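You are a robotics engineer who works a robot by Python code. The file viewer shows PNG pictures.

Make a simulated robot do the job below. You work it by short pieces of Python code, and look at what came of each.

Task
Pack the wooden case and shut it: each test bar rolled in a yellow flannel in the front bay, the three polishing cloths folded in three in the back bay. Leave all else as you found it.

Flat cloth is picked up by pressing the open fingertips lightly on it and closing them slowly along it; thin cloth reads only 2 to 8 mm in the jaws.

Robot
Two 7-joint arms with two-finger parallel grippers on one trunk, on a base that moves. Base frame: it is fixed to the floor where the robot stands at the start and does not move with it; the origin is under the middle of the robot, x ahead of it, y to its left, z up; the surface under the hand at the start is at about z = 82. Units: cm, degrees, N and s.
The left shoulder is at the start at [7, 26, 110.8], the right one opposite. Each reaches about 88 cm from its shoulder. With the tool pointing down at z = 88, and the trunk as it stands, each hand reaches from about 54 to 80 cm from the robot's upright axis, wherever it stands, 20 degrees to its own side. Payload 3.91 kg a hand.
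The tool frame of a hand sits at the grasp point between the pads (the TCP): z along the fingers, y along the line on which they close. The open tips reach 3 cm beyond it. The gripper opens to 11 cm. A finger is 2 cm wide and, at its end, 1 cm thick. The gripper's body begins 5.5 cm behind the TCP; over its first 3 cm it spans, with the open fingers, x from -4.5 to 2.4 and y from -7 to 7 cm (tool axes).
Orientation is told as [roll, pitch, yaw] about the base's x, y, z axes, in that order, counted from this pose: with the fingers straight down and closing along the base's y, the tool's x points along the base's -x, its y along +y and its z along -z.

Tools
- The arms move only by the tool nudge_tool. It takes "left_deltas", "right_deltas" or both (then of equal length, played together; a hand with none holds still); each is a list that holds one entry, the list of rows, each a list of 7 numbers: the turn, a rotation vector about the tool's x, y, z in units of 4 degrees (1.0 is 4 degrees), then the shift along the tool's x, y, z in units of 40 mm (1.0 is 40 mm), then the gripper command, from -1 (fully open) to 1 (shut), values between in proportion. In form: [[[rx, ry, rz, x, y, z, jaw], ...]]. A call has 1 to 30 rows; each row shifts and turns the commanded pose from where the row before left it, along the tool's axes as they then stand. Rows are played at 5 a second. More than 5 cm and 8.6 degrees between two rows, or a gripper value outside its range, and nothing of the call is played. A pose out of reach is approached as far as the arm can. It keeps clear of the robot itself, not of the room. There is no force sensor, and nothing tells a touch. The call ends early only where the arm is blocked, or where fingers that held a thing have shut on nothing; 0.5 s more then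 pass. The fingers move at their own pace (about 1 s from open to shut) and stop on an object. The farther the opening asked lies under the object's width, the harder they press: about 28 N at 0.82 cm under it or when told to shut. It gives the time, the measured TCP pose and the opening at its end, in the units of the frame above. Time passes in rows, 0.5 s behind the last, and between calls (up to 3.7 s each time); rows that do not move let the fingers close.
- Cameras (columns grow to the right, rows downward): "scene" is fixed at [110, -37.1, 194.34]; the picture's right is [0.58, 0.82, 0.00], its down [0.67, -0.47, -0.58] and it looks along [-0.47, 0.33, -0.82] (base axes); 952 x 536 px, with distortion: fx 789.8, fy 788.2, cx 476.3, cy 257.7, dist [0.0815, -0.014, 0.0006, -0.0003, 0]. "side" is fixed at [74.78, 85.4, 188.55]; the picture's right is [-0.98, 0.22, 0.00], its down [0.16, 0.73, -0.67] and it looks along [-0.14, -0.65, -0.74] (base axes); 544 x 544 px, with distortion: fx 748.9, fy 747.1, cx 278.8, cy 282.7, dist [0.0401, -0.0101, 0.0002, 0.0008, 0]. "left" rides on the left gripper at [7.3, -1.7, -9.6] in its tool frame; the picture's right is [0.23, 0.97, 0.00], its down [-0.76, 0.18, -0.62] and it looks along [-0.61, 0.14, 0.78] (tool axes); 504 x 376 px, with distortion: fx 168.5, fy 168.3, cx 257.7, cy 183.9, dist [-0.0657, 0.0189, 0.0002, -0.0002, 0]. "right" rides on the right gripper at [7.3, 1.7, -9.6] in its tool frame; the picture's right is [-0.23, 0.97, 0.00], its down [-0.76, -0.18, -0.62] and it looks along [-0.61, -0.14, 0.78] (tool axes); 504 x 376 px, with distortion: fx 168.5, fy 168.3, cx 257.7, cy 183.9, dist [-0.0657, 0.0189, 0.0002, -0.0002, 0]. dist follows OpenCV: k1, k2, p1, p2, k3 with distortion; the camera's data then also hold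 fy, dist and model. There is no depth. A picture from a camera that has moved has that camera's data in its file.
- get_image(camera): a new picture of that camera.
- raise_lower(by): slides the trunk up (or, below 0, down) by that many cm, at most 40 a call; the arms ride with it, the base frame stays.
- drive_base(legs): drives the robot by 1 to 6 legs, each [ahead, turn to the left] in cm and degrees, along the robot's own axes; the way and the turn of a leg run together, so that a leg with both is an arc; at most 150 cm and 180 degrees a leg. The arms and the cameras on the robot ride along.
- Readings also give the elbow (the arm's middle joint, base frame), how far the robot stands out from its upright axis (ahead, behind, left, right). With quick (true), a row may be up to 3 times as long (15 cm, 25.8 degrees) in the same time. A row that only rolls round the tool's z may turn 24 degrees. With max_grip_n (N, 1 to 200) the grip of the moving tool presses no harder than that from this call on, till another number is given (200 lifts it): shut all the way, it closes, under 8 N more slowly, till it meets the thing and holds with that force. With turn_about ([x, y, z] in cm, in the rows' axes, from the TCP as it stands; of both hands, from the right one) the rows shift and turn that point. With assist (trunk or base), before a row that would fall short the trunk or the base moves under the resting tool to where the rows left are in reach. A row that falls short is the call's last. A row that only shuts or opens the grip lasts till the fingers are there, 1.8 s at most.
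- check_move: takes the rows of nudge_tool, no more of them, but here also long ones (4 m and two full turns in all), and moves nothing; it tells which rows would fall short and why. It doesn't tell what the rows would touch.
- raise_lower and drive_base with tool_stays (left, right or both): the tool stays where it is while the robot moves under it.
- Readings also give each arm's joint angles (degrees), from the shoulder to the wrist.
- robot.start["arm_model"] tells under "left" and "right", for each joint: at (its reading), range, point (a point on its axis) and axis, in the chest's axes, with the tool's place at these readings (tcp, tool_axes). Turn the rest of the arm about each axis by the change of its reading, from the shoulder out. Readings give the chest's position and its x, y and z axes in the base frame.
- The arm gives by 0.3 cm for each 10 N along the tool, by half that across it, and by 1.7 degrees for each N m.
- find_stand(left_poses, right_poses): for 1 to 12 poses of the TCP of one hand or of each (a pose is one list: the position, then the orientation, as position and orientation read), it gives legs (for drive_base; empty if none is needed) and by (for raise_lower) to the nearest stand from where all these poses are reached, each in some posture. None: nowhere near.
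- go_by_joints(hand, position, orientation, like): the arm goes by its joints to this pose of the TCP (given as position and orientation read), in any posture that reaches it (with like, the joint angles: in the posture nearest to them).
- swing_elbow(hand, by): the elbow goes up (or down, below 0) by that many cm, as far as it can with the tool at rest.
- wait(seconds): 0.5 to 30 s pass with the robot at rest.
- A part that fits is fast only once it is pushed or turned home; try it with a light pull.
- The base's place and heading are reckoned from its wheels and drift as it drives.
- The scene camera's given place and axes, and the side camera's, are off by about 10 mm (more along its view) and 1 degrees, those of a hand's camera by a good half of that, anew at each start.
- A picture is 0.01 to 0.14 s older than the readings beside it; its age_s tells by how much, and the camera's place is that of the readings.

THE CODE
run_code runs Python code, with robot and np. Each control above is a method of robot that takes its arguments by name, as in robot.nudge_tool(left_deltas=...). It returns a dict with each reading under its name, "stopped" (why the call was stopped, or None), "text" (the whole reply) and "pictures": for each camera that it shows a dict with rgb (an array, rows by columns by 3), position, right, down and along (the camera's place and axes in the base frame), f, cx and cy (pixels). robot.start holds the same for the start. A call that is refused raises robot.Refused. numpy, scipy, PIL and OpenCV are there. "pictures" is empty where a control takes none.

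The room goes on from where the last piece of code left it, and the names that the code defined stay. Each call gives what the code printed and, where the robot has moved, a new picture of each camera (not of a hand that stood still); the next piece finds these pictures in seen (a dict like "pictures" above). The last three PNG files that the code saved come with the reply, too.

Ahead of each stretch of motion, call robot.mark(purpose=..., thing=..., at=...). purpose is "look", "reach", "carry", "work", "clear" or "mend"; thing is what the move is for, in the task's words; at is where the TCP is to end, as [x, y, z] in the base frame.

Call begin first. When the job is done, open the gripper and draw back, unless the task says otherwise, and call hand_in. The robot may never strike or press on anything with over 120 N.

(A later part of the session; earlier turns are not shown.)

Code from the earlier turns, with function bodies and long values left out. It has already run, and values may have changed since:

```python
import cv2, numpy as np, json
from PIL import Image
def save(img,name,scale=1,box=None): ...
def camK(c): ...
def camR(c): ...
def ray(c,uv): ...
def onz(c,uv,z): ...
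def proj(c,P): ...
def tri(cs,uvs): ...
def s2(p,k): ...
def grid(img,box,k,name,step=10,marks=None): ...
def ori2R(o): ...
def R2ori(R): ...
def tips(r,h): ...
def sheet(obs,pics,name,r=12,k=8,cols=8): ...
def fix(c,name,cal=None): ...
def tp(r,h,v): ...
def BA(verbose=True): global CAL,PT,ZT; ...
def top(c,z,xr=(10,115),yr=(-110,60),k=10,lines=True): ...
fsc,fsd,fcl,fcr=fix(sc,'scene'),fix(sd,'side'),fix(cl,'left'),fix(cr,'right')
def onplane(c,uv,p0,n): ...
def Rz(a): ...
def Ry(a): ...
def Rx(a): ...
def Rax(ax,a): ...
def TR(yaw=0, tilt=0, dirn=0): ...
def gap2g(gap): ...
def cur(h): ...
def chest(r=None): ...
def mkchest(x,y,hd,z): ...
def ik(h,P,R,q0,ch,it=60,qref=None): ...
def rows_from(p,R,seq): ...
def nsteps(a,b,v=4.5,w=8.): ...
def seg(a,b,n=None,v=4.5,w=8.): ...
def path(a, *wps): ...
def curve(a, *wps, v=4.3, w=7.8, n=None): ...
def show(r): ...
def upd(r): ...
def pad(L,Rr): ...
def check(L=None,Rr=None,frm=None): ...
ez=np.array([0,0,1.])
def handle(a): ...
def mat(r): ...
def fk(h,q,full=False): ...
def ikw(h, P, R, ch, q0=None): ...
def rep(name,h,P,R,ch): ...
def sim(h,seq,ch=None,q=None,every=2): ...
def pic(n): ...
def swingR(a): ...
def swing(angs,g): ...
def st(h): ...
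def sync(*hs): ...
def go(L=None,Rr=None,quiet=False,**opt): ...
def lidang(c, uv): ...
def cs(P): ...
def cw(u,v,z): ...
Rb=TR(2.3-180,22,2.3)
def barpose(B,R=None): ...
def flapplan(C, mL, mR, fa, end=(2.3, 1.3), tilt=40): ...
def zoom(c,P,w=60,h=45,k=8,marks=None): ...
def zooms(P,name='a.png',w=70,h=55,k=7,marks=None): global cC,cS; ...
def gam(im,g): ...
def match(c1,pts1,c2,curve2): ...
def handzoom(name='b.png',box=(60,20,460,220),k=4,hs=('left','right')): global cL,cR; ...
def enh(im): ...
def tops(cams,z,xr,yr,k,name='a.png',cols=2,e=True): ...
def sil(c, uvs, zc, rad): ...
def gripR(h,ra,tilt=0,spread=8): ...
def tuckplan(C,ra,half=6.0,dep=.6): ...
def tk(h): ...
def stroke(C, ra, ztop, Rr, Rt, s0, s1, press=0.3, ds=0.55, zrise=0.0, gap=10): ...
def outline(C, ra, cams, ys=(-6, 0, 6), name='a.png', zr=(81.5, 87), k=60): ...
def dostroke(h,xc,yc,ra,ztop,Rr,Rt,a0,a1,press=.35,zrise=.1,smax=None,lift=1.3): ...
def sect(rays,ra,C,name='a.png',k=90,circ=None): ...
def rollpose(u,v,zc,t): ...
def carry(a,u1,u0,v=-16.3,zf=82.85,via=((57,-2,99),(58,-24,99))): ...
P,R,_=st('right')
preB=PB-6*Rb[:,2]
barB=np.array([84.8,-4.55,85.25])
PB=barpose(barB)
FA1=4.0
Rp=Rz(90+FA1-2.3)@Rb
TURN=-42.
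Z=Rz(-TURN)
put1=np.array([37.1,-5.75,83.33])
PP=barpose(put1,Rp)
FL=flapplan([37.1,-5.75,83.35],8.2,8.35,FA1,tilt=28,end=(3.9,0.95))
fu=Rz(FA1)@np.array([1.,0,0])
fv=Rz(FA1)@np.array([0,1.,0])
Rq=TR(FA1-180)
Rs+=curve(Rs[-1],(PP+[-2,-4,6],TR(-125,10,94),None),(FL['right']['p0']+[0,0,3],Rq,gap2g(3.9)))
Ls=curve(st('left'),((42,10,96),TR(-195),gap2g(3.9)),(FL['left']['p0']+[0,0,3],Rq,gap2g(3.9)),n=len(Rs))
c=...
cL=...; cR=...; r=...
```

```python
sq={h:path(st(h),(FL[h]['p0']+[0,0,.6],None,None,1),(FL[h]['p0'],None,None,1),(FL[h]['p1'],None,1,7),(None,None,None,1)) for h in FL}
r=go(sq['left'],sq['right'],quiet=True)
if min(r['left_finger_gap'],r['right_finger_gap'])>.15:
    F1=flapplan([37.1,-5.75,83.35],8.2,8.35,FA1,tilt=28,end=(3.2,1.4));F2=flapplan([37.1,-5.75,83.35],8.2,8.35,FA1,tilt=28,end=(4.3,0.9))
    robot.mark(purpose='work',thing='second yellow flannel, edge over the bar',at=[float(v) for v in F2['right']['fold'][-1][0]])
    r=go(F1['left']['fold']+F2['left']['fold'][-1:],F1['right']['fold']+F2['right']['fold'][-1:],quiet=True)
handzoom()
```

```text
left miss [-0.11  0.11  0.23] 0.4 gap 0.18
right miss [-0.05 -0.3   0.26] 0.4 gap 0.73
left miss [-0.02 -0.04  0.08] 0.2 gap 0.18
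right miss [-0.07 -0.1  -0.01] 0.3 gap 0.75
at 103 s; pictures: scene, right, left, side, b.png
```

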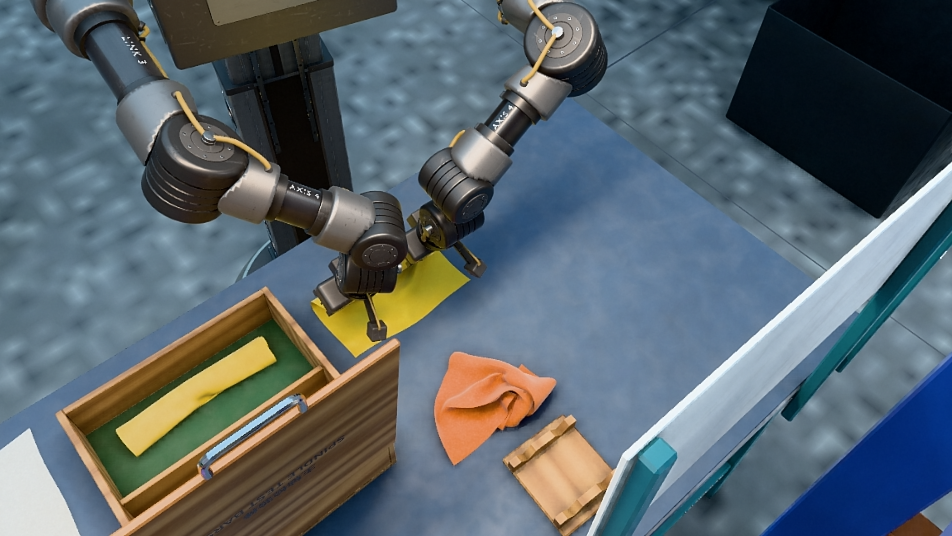

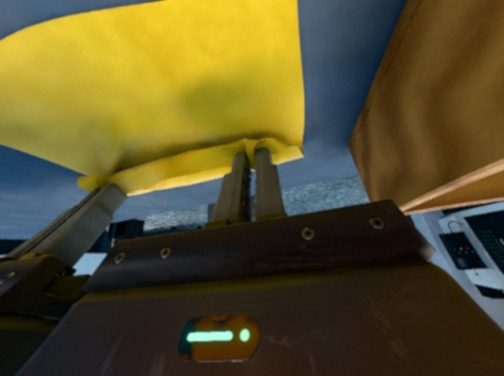

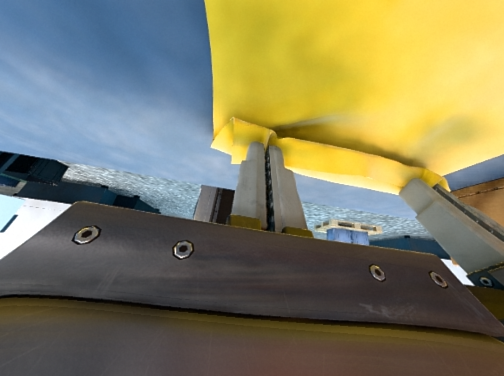

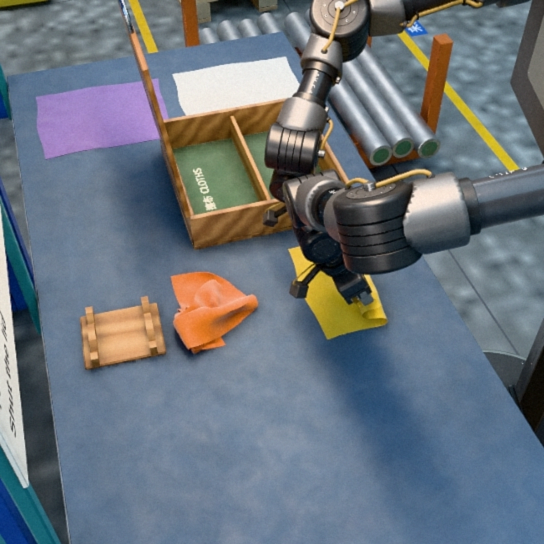

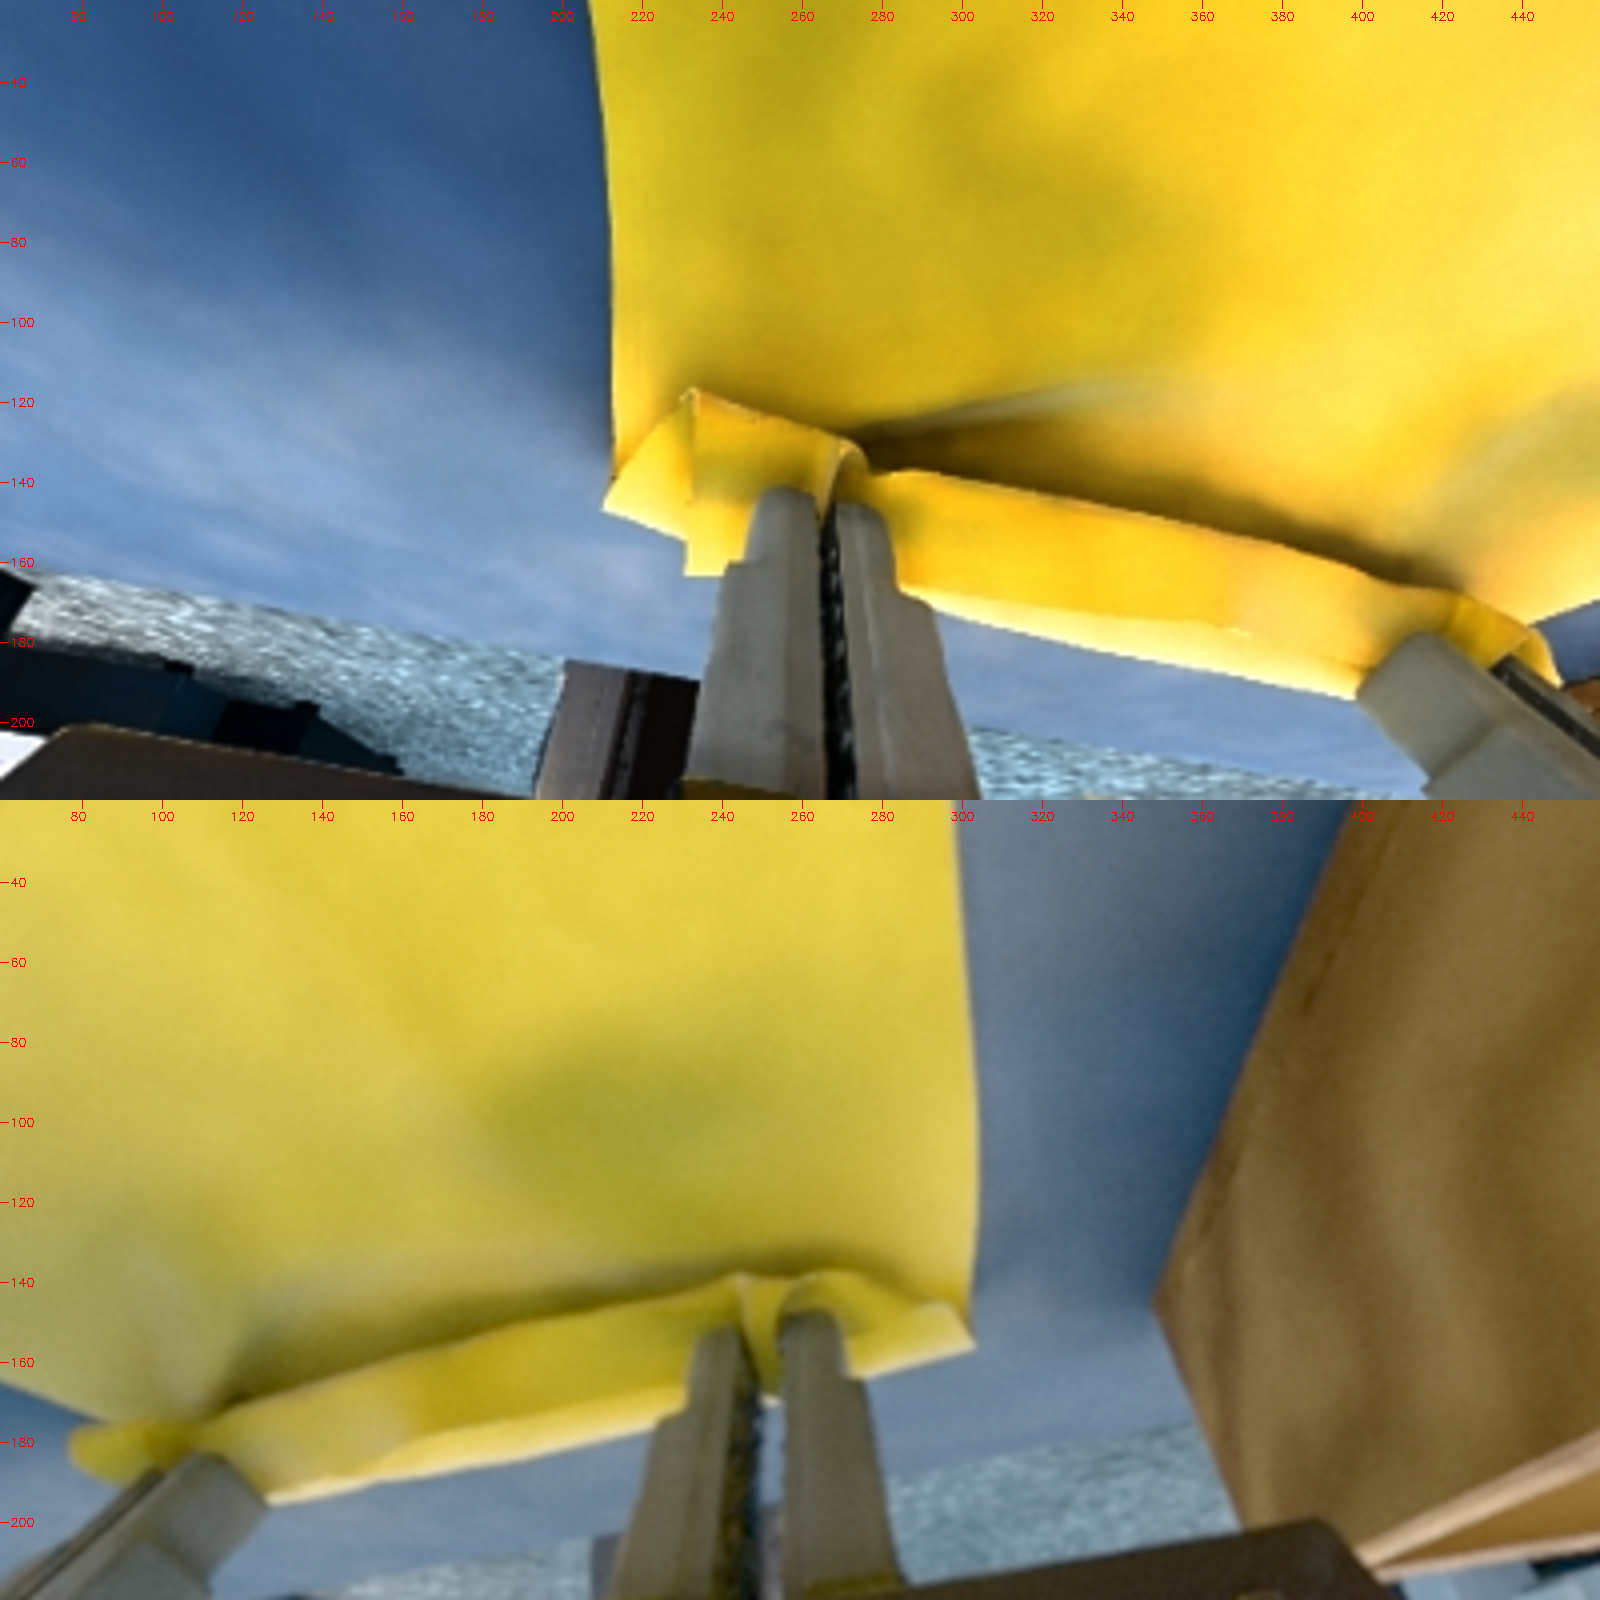

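```python
sq={}
for h,s in(('left',1),('right',-1)):
    P,R,g=st(h);E=P+R@np.array([1,0,3.])
    def at(d,t,E=E): R=Rax(fv,t)@Rq;return E+d[0]*fu+d[1]*fv+d[2]*ez-R@np.array([1,0,3.]),R
    sq[h]=path(st(h),(*at((0,.5*s,0),27),gap2g(2.2),2),(*at((.4,.8*s,-.1),24),gap2g(3.2),1),(*at((3.2,.8*s,0.1),18),gap2g(3.2),3),(*at((3.8,1.0*s,3.5),10),gap2g(4.8),2))
r=go(sq['left'],sq['right'],quiet=True)
handzoom();cC=pic('scene');cS=pic('side')
tops([cL,cR,cC,cS],82.6,(30,54),(-21,9),28)
```

```text
left miss [-0.01 -0.03 -0.03] 0.2 gap 4.76
right miss [-0.05 -0.15 -0.04] 0.3 gap 4.76
at 105 s; pictures: scene, right, left, side, b.png, a.png
```

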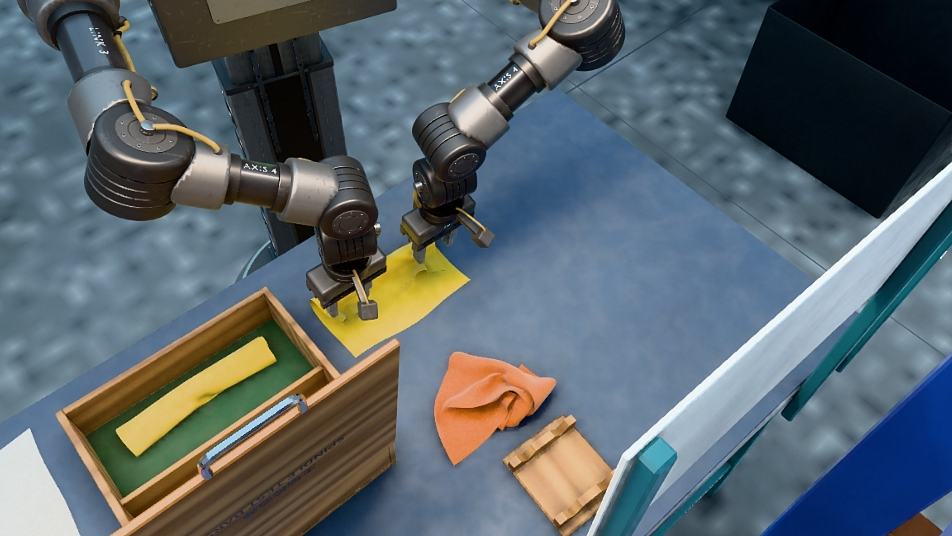

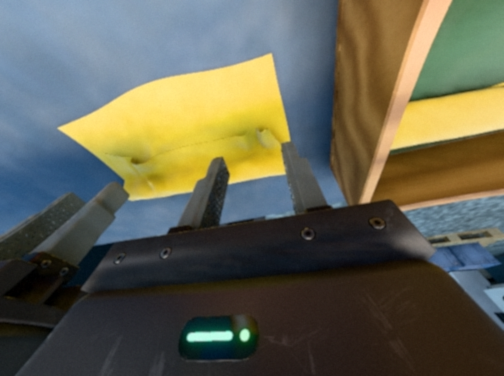

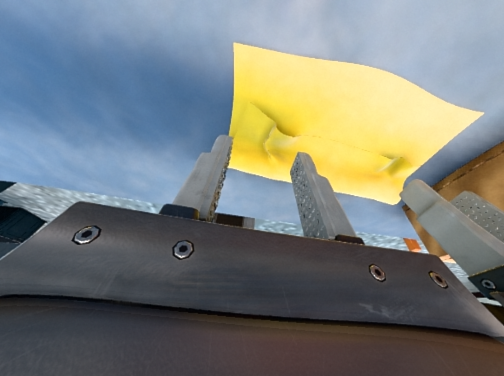

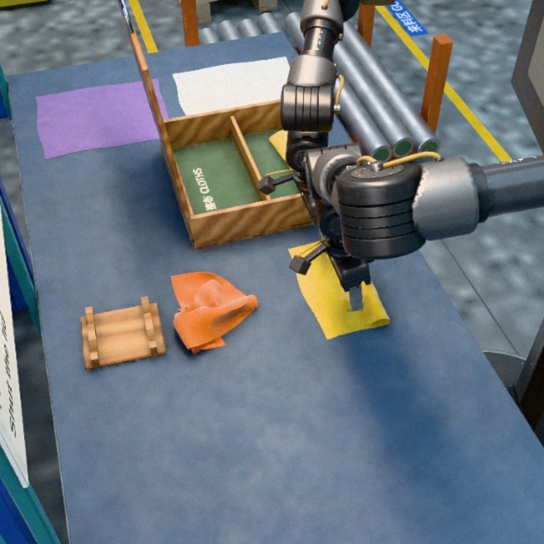

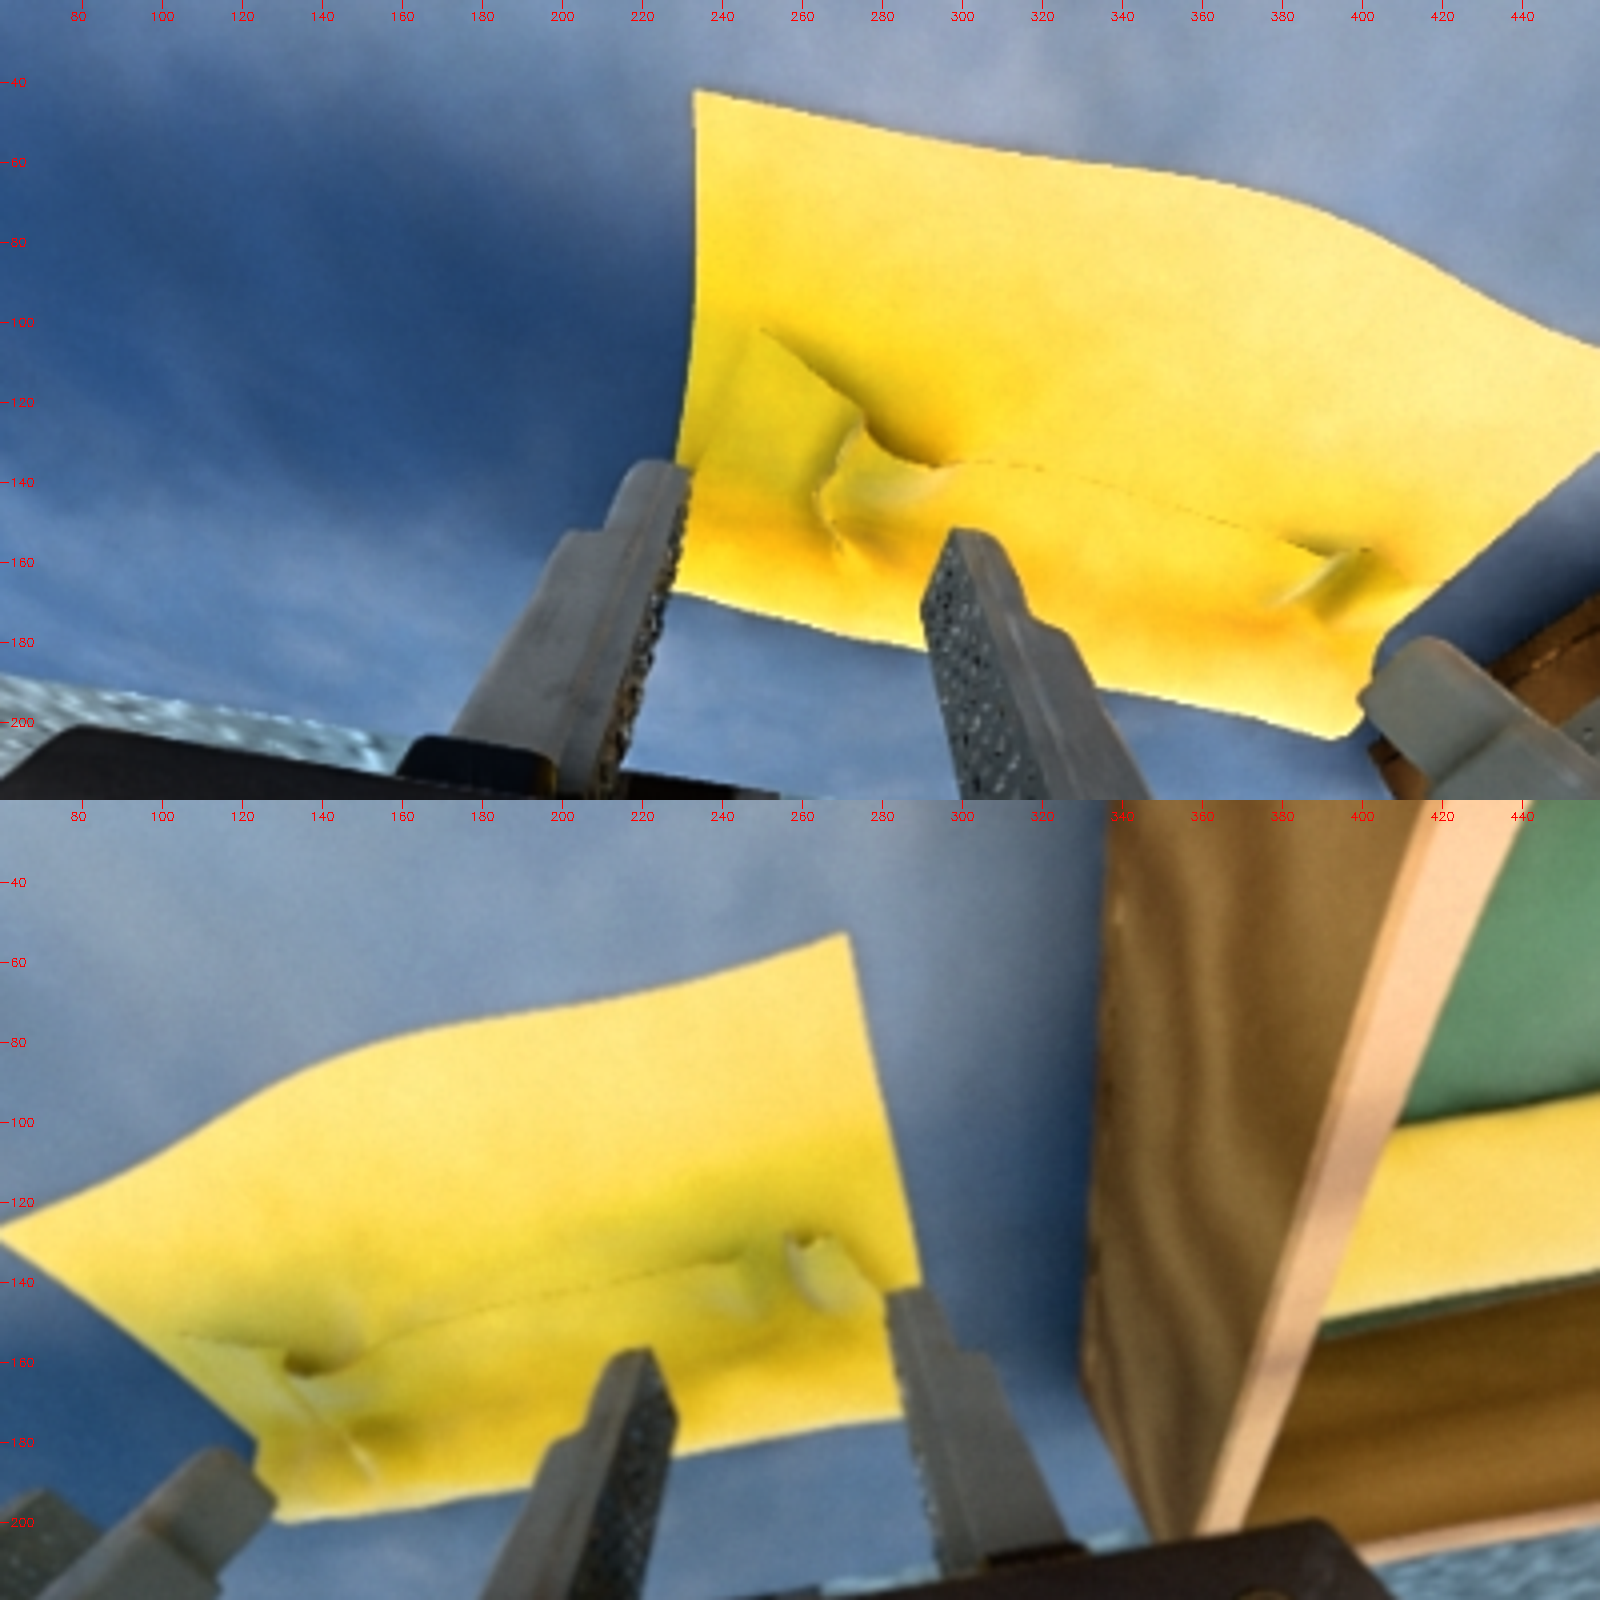

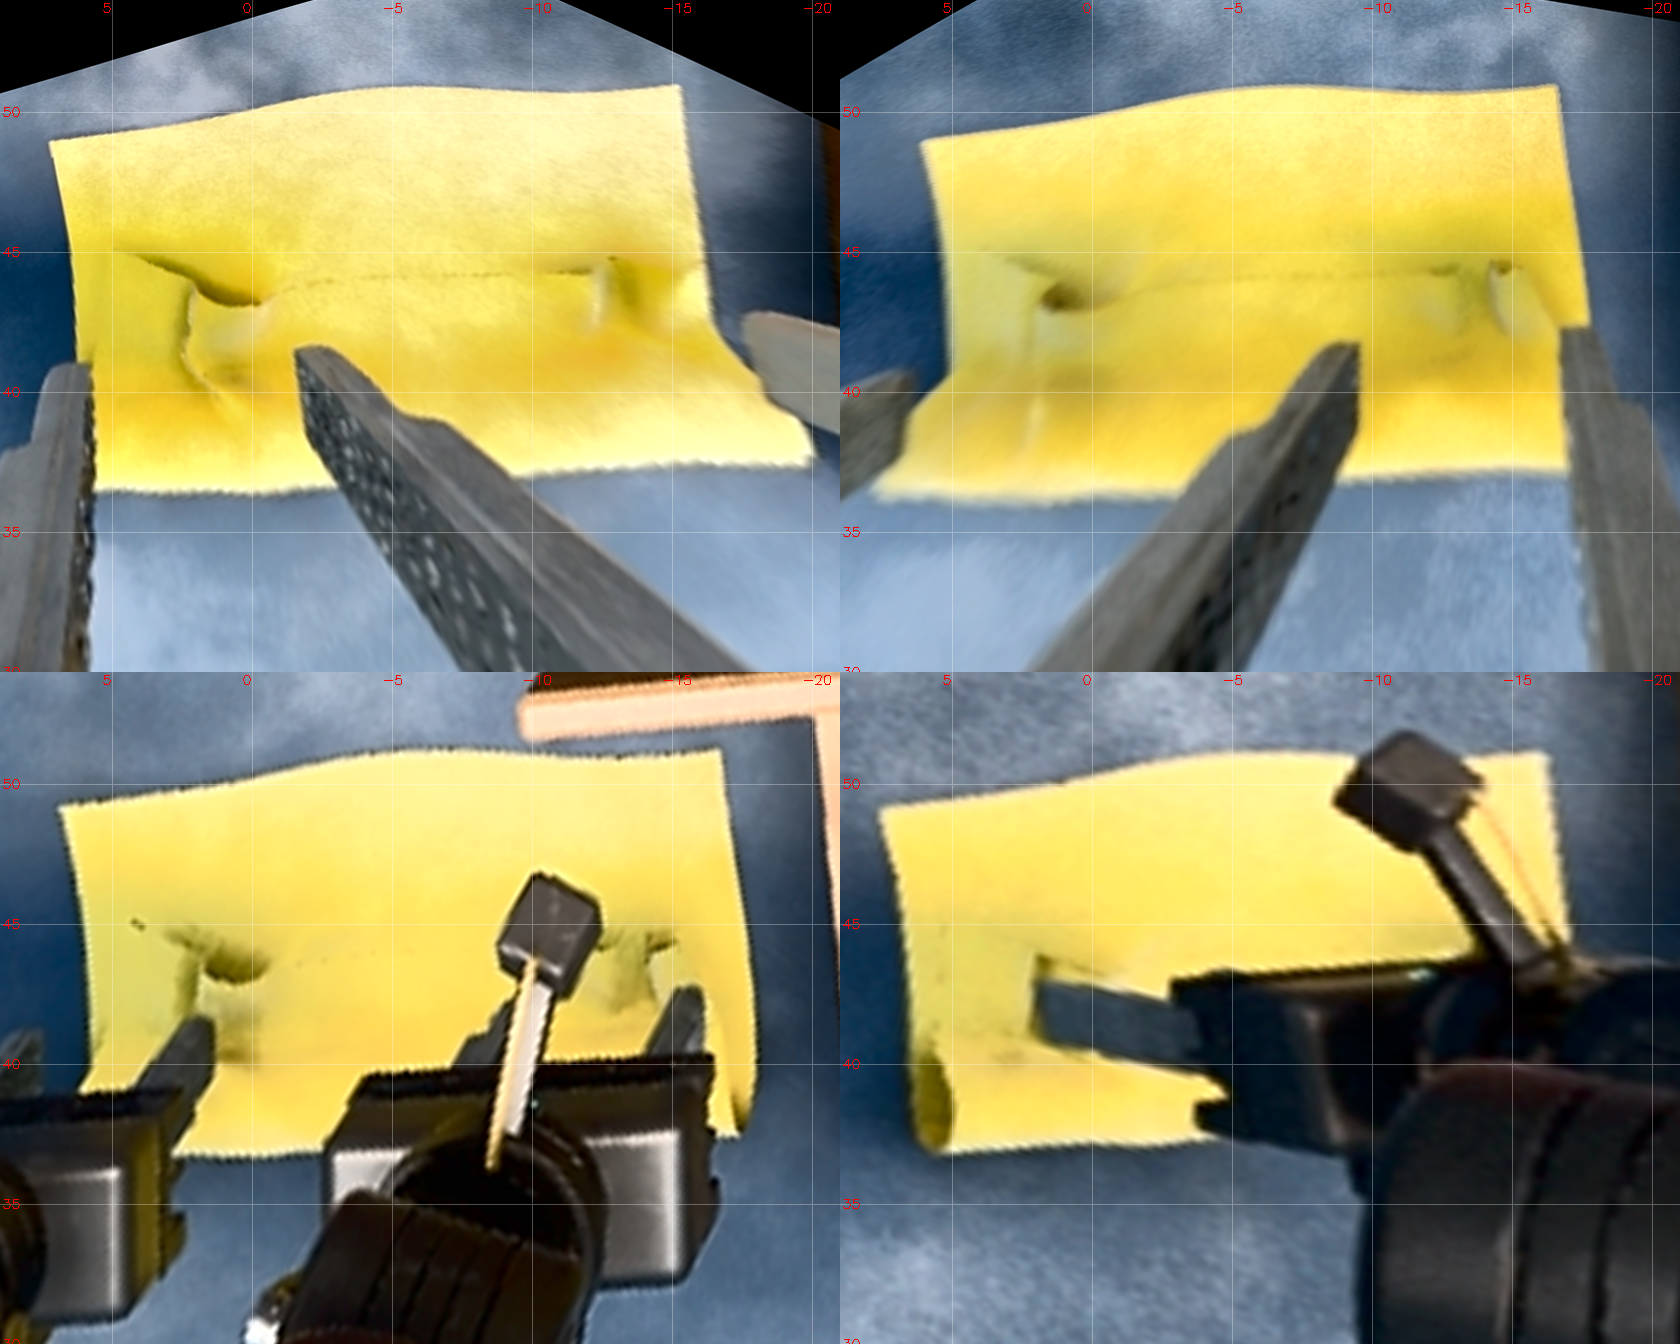

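```python
print(sil(cL,[(232,167.5),(260,175.5),(288,182),(340,192),(375,200)],83.35,1.4))
print(sil(cR,[(150,198),(185,192.5),(235,180.5),(260,176),(282,173.5)],83.35,1.4))
print(onz(cL,[(300,135),(340,141),(380,154)],82.25),onz(cR,[(160,152),(200,142),(240,134)],82.25))
zooms([40,-6,84],w=75,h=55,k=6)
```

```text
[[ 39.3    5.15  83.35]
 [ 39.15   1.85  83.35]
 [ 39.24  -1.6   83.35]
 [ 39.77  -8.45  83.35]
 [ 39.96 -13.81  83.35]]
[[ 39.13   2.09  83.35]
 [ 39.21  -3.28  83.35]
 [ 40.07 -10.45  83.35]
 [ 40.21 -13.63  83.35]
 [ 40.09 -16.32  83.35]]
[[ 43.31  -0.92  82.25]
 [ 44.08  -5.29  82.25]
 [ 44.16 -10.66  82.25]] [[ 43.7   -2.33  82.25]
 [ 44.02  -7.62  82.25]
 [ 44.11 -12.34  82.25]]
at 105 s; pictures: a.png
```

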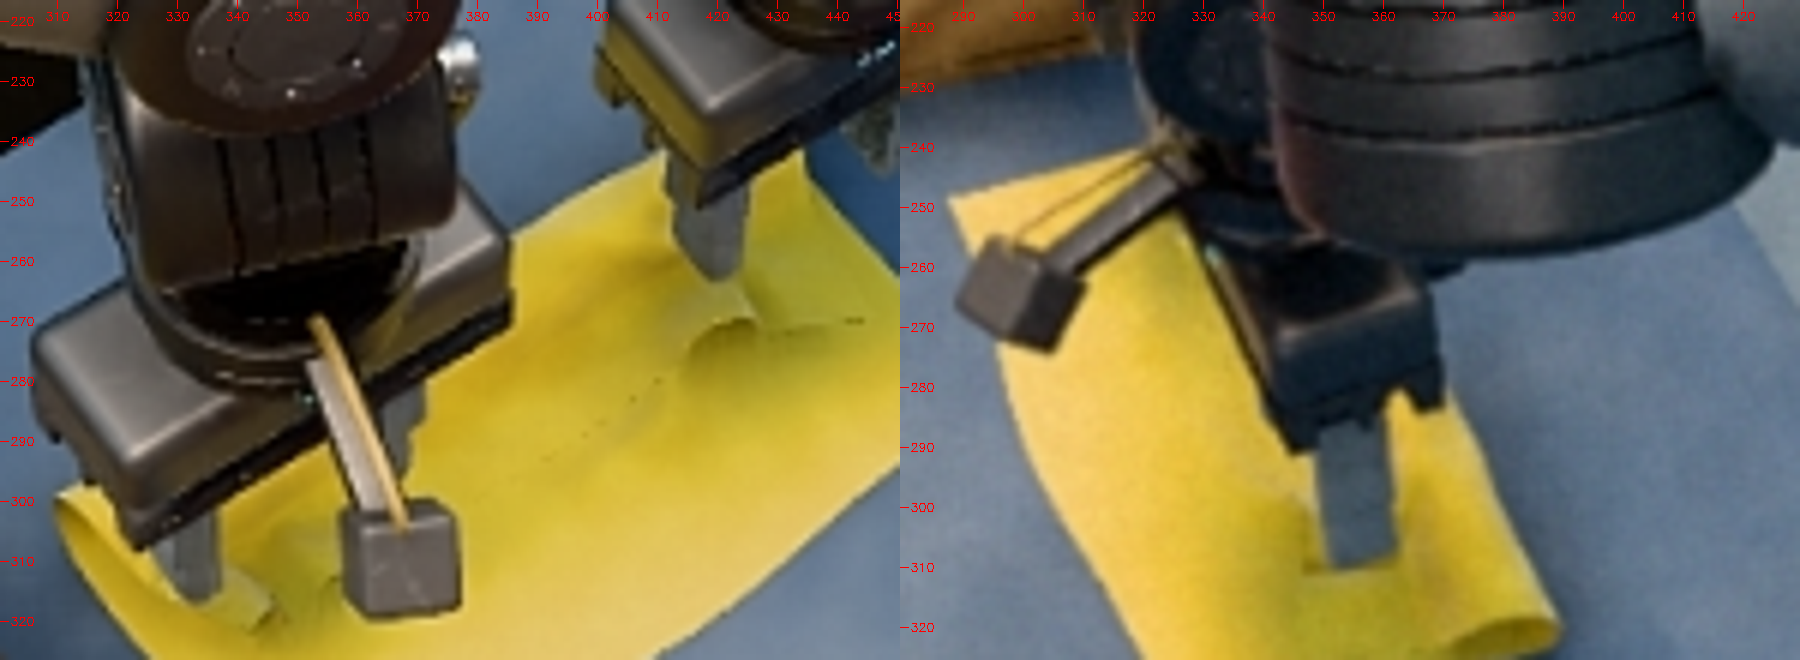

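```python
RA=4.0;ru=Rz(RA)@np.array([1.,0,0]);rv=Rz(RA)@np.array([0,1.,0]);C2=np.array([39.65,-5.75,0])
def tipat(h,u,z,t,gap,half=5.6,dep=0.):
    R=gripR(h,RA,t);s=1 if h=='left' else -1
    return (C2+ru*u+rv*s*half+ez*z-(3-dep)*R[:,2],R,gap2g(gap))
sq={}
for h,s in(('left',1),('right',-1)):
    a=tipat(h,.8,85.6,0,1.0);mid=(a[0]+[1.5,s*2.2,2],TR(-176+s*60),gap2g(2))
    sq[h]=curve(st(h),mid,a,n=12)
    sq[h]+=[tipat(h,.8,84.55,0,1.0)]
back={h:[tipat(h,u,84.55,0,1.0) for u in(0,-.8,-1.6,-2.4)] for h in sq}
tk={h:[tipat(h,-1.6,83.35,0,2.7,dep=.6),tipat(h,-1.2,84.8,28,2.7,dep=.6),tipat(h,-.3,83.45,20,2.7,dep=.6),tipat(h,11,84.5,0,1)] for h in sq}
c=check(sq['left']+back['left']+tk['left'],sq['right']+back['right']+tk['right'])
if 'every row' in c['text']:
    robot.mark(purpose='reach',thing='second test bar in its flannel',at=[float(v) for v in sq['right'][-1][0]])
    r=go(sq['left'],sq['right'],quiet=True)
    robot.mark(purpose='work',thing='second test bar in its flannel',at=[float(v) for v in back['right'][-1][0]])
    if not r['stopped']: r=go(back['left'],back['right'])
    zooms([40,-6,84],w=75,h=55,k=6);handzoom(box=(100,0,420,220))
```

```text
every row is in reach
left miss [-0.09 -0.1   0.19] 0.2 gap 0.91
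right miss [-0.08 -0.12  0.24] 0.4 gap 0.94
left [36.8, 0.06, 87.71] [0.1, -8.1, -85.9] gap 0.91 q [76.5, 11.4, -111.4, 115.0, -65.4, -25.5, 112.8] elb [47.7, 23.4, 120.9]
right [37.69, -11.99, 87.72] [-0.4, -8.1, 93.8] gap 0.94 q [75.8, 13.3, -107.6, 108.2, -65.7, -18.5, 78.7] elb [37.6, -38.2, 120.7]
t 109.2 base [-0.26, 0.19, -9.2] chest [-0.05, 0.01, 130.8] stopped None
left miss [-0.04 -0.03  0.19] 0.2 gap 0.91
right miss [ 0.01 -0.07  0.2 ] 0.5 gap 0.94
at 110 s; pictures: scene, right, left, side, a.png, b.png
```

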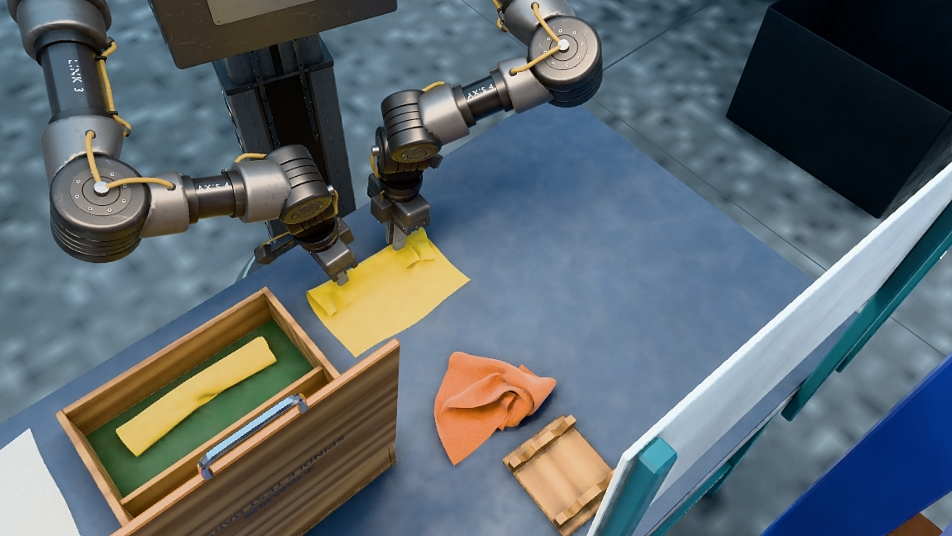

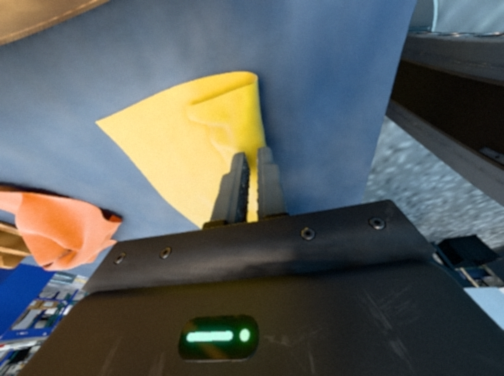

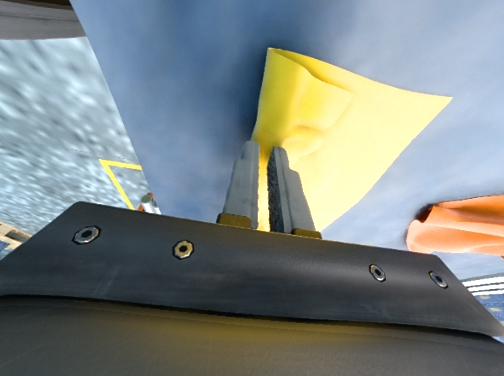

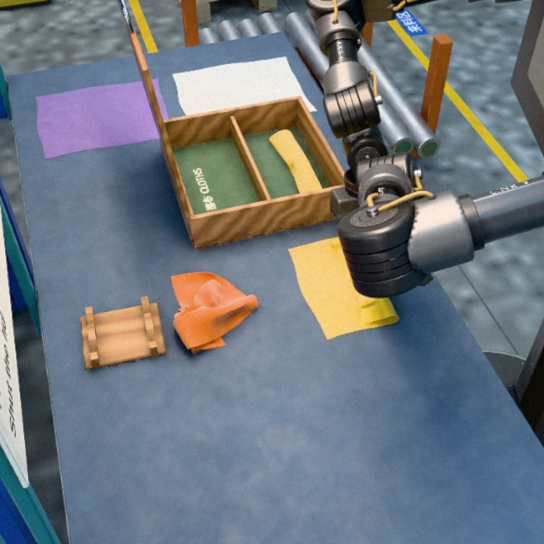

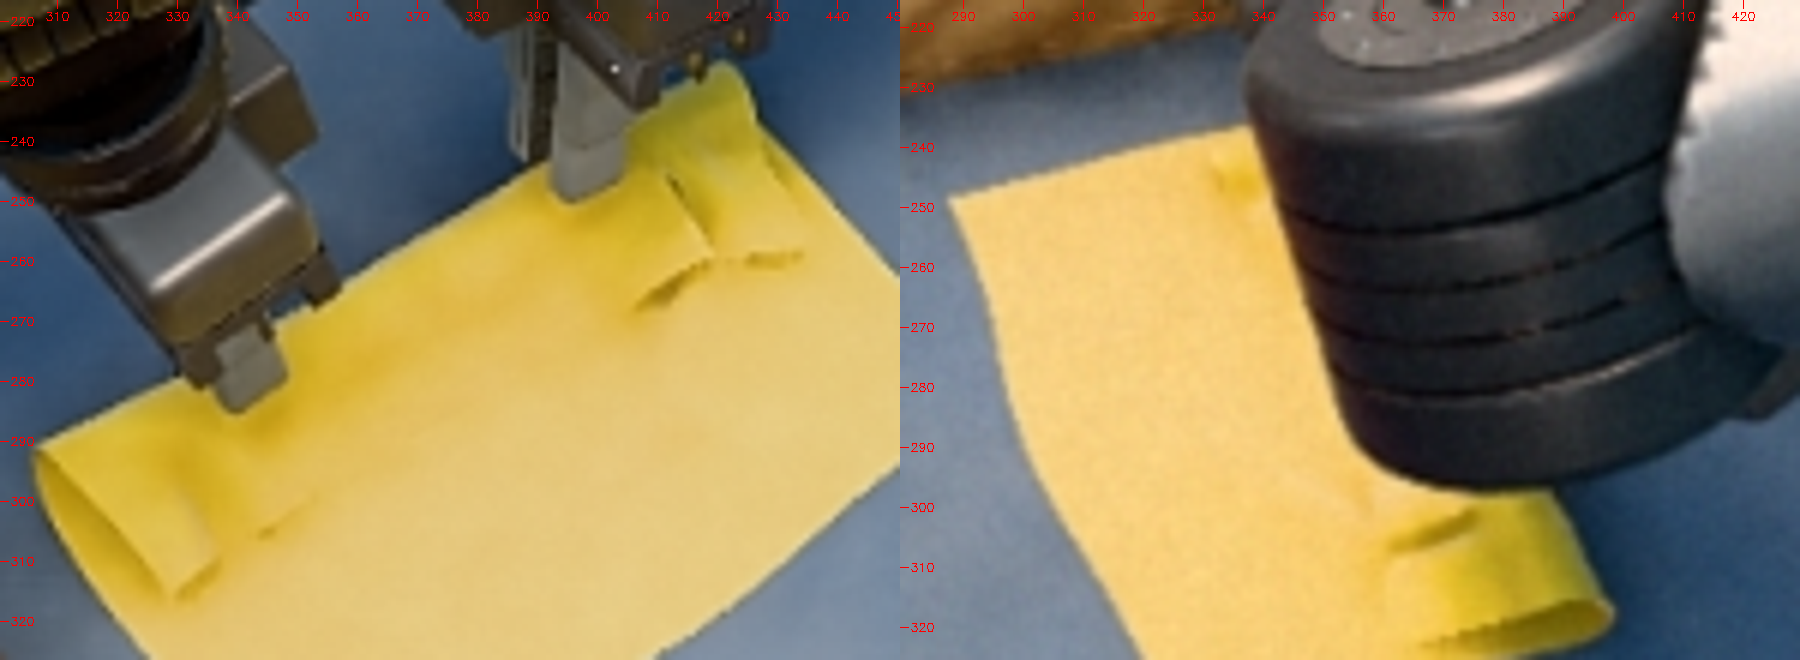

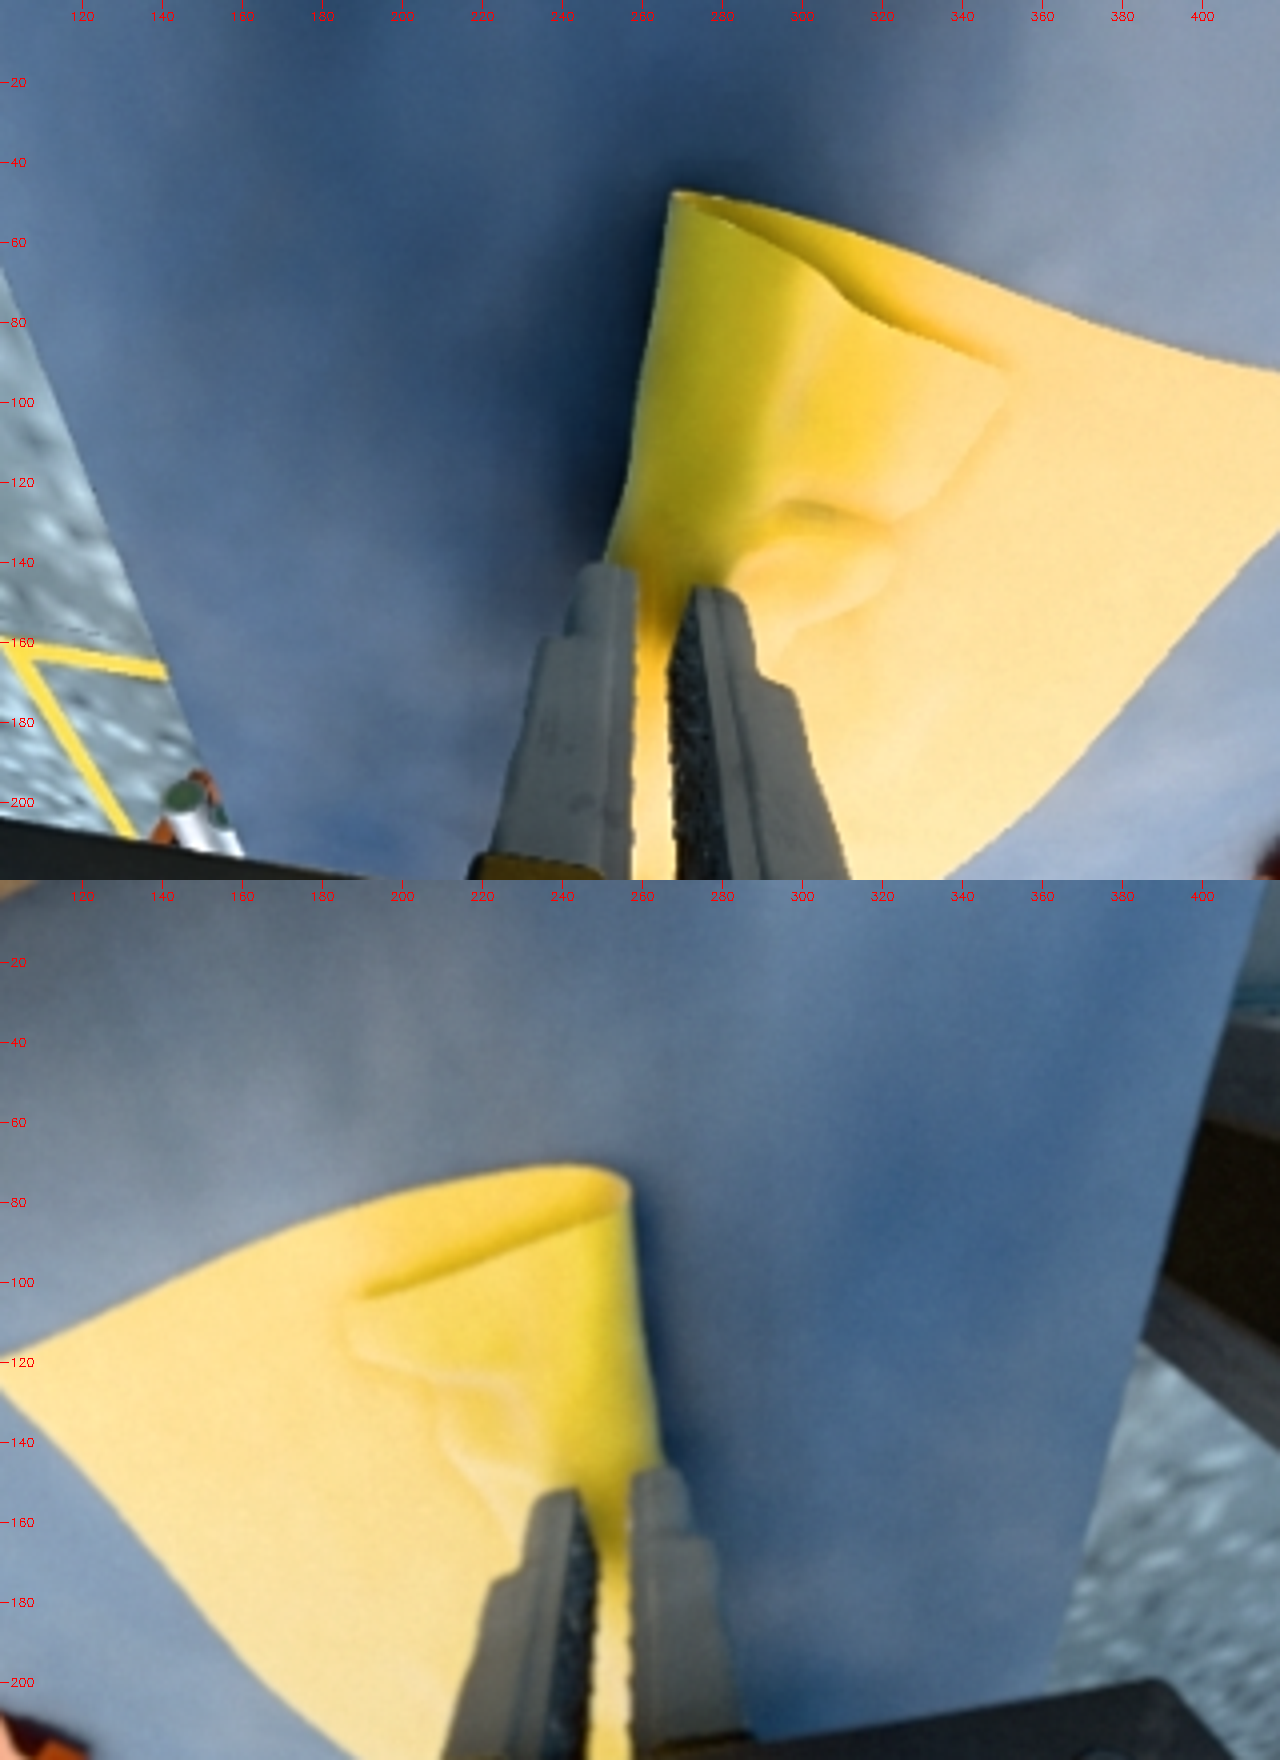

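```python
def rear(c,uvs,zc=83.35):
    P=onz(c,uvs,zc);return np.c_[(P-C2)@ru,(P-C2)@rv]
print(rear(cL,[(262,90),(257,120),(252,138)]),rear(cR,[(259,100),(262,125),(265,142)]))
print('edge',rear(cL,[(351,93),(322,132),(297,159)],82.3),rear(cR,[(187,106),(211,135),(226,160)],82.3))
print(sil(cC,[(320,284),(362,261),(380,251)],83.35,1.45))
```

```text
[[-3.55  9.73]
 [-3.41  7.65]
 [-3.46  6.1 ]] [[-3.95 -9.88]
 [-3.73 -7.93]
 [-3.63 -6.33]]
edge [[ 2.6  10.8 ]
 [ 2.09  7.5 ]
 [ 1.17  4.33]] [[  1.74 -10.53]
 [  1.    -7.64]
 [  0.74  -4.61]]
[[ 37.98 -14.8   83.35]
 [ 37.81  -6.72  83.35]
 [ 37.71  -3.13  83.35]]
at 110 s; pictures: none, as the robot has not moved
```

```python
sq={h:[tipat(h,-2.3,85.3,0,2.2),tipat(h,-1.7,85.4,0,4.9),tipat(h,-1.7,85.2,0,4.9),tipat(h,-1.7,84.2,0,4.9,dep=.6),tipat(h,-1.7,83.35,0,4.9,dep=.6),tipat(h,-1.7,83.35,0,3.6,dep=.6),tipat(h,-1.7,83.35,0,0,dep=.6),tipat(h,-1.7,83.35,0,0,dep=.6)] for h in('left','right')}
r=go(sq['left'],sq['right'],quiet=True)
if min(r['left_finger_gap'],r['right_finger_gap'])>2.2:
    sq={h:[tipat(h,u,z,t,0,dep=.6) for u,z,t in((-1.7,84.2,4),(-1.6,84.7,12),(-1.4,84.8,20),(-1.2,84.7,28),(-.85,84.1,27),(-.55,83.7,24),(-.4,83.45,20))] for h in('left','right')}
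    robot.mark(purpose='work',thing='second yellow flannel, tucking its edge under the bar',at=[float(v) for v in sq['right'][-1][0]])
    r=go(sq['left'],sq['right'],quiet=True)
zooms([40,-6,84],w=75,h=55,k=6);handzoom(box=(100,0,420,220))
```

```text
left miss [-0.03 -0.03  0.04] 0.2 gap 2.65
right miss [-0.02 -0.15 -0.06] 0.2 gap 2.7
left miss [-0.17 -0.04  0.11] 0.4 gap 2.65
right miss [-0.23 -0.15  0.17] 0.2 gap 2.68
at 115 s; pictures: scene, right, left, side, a.png, b.png
```

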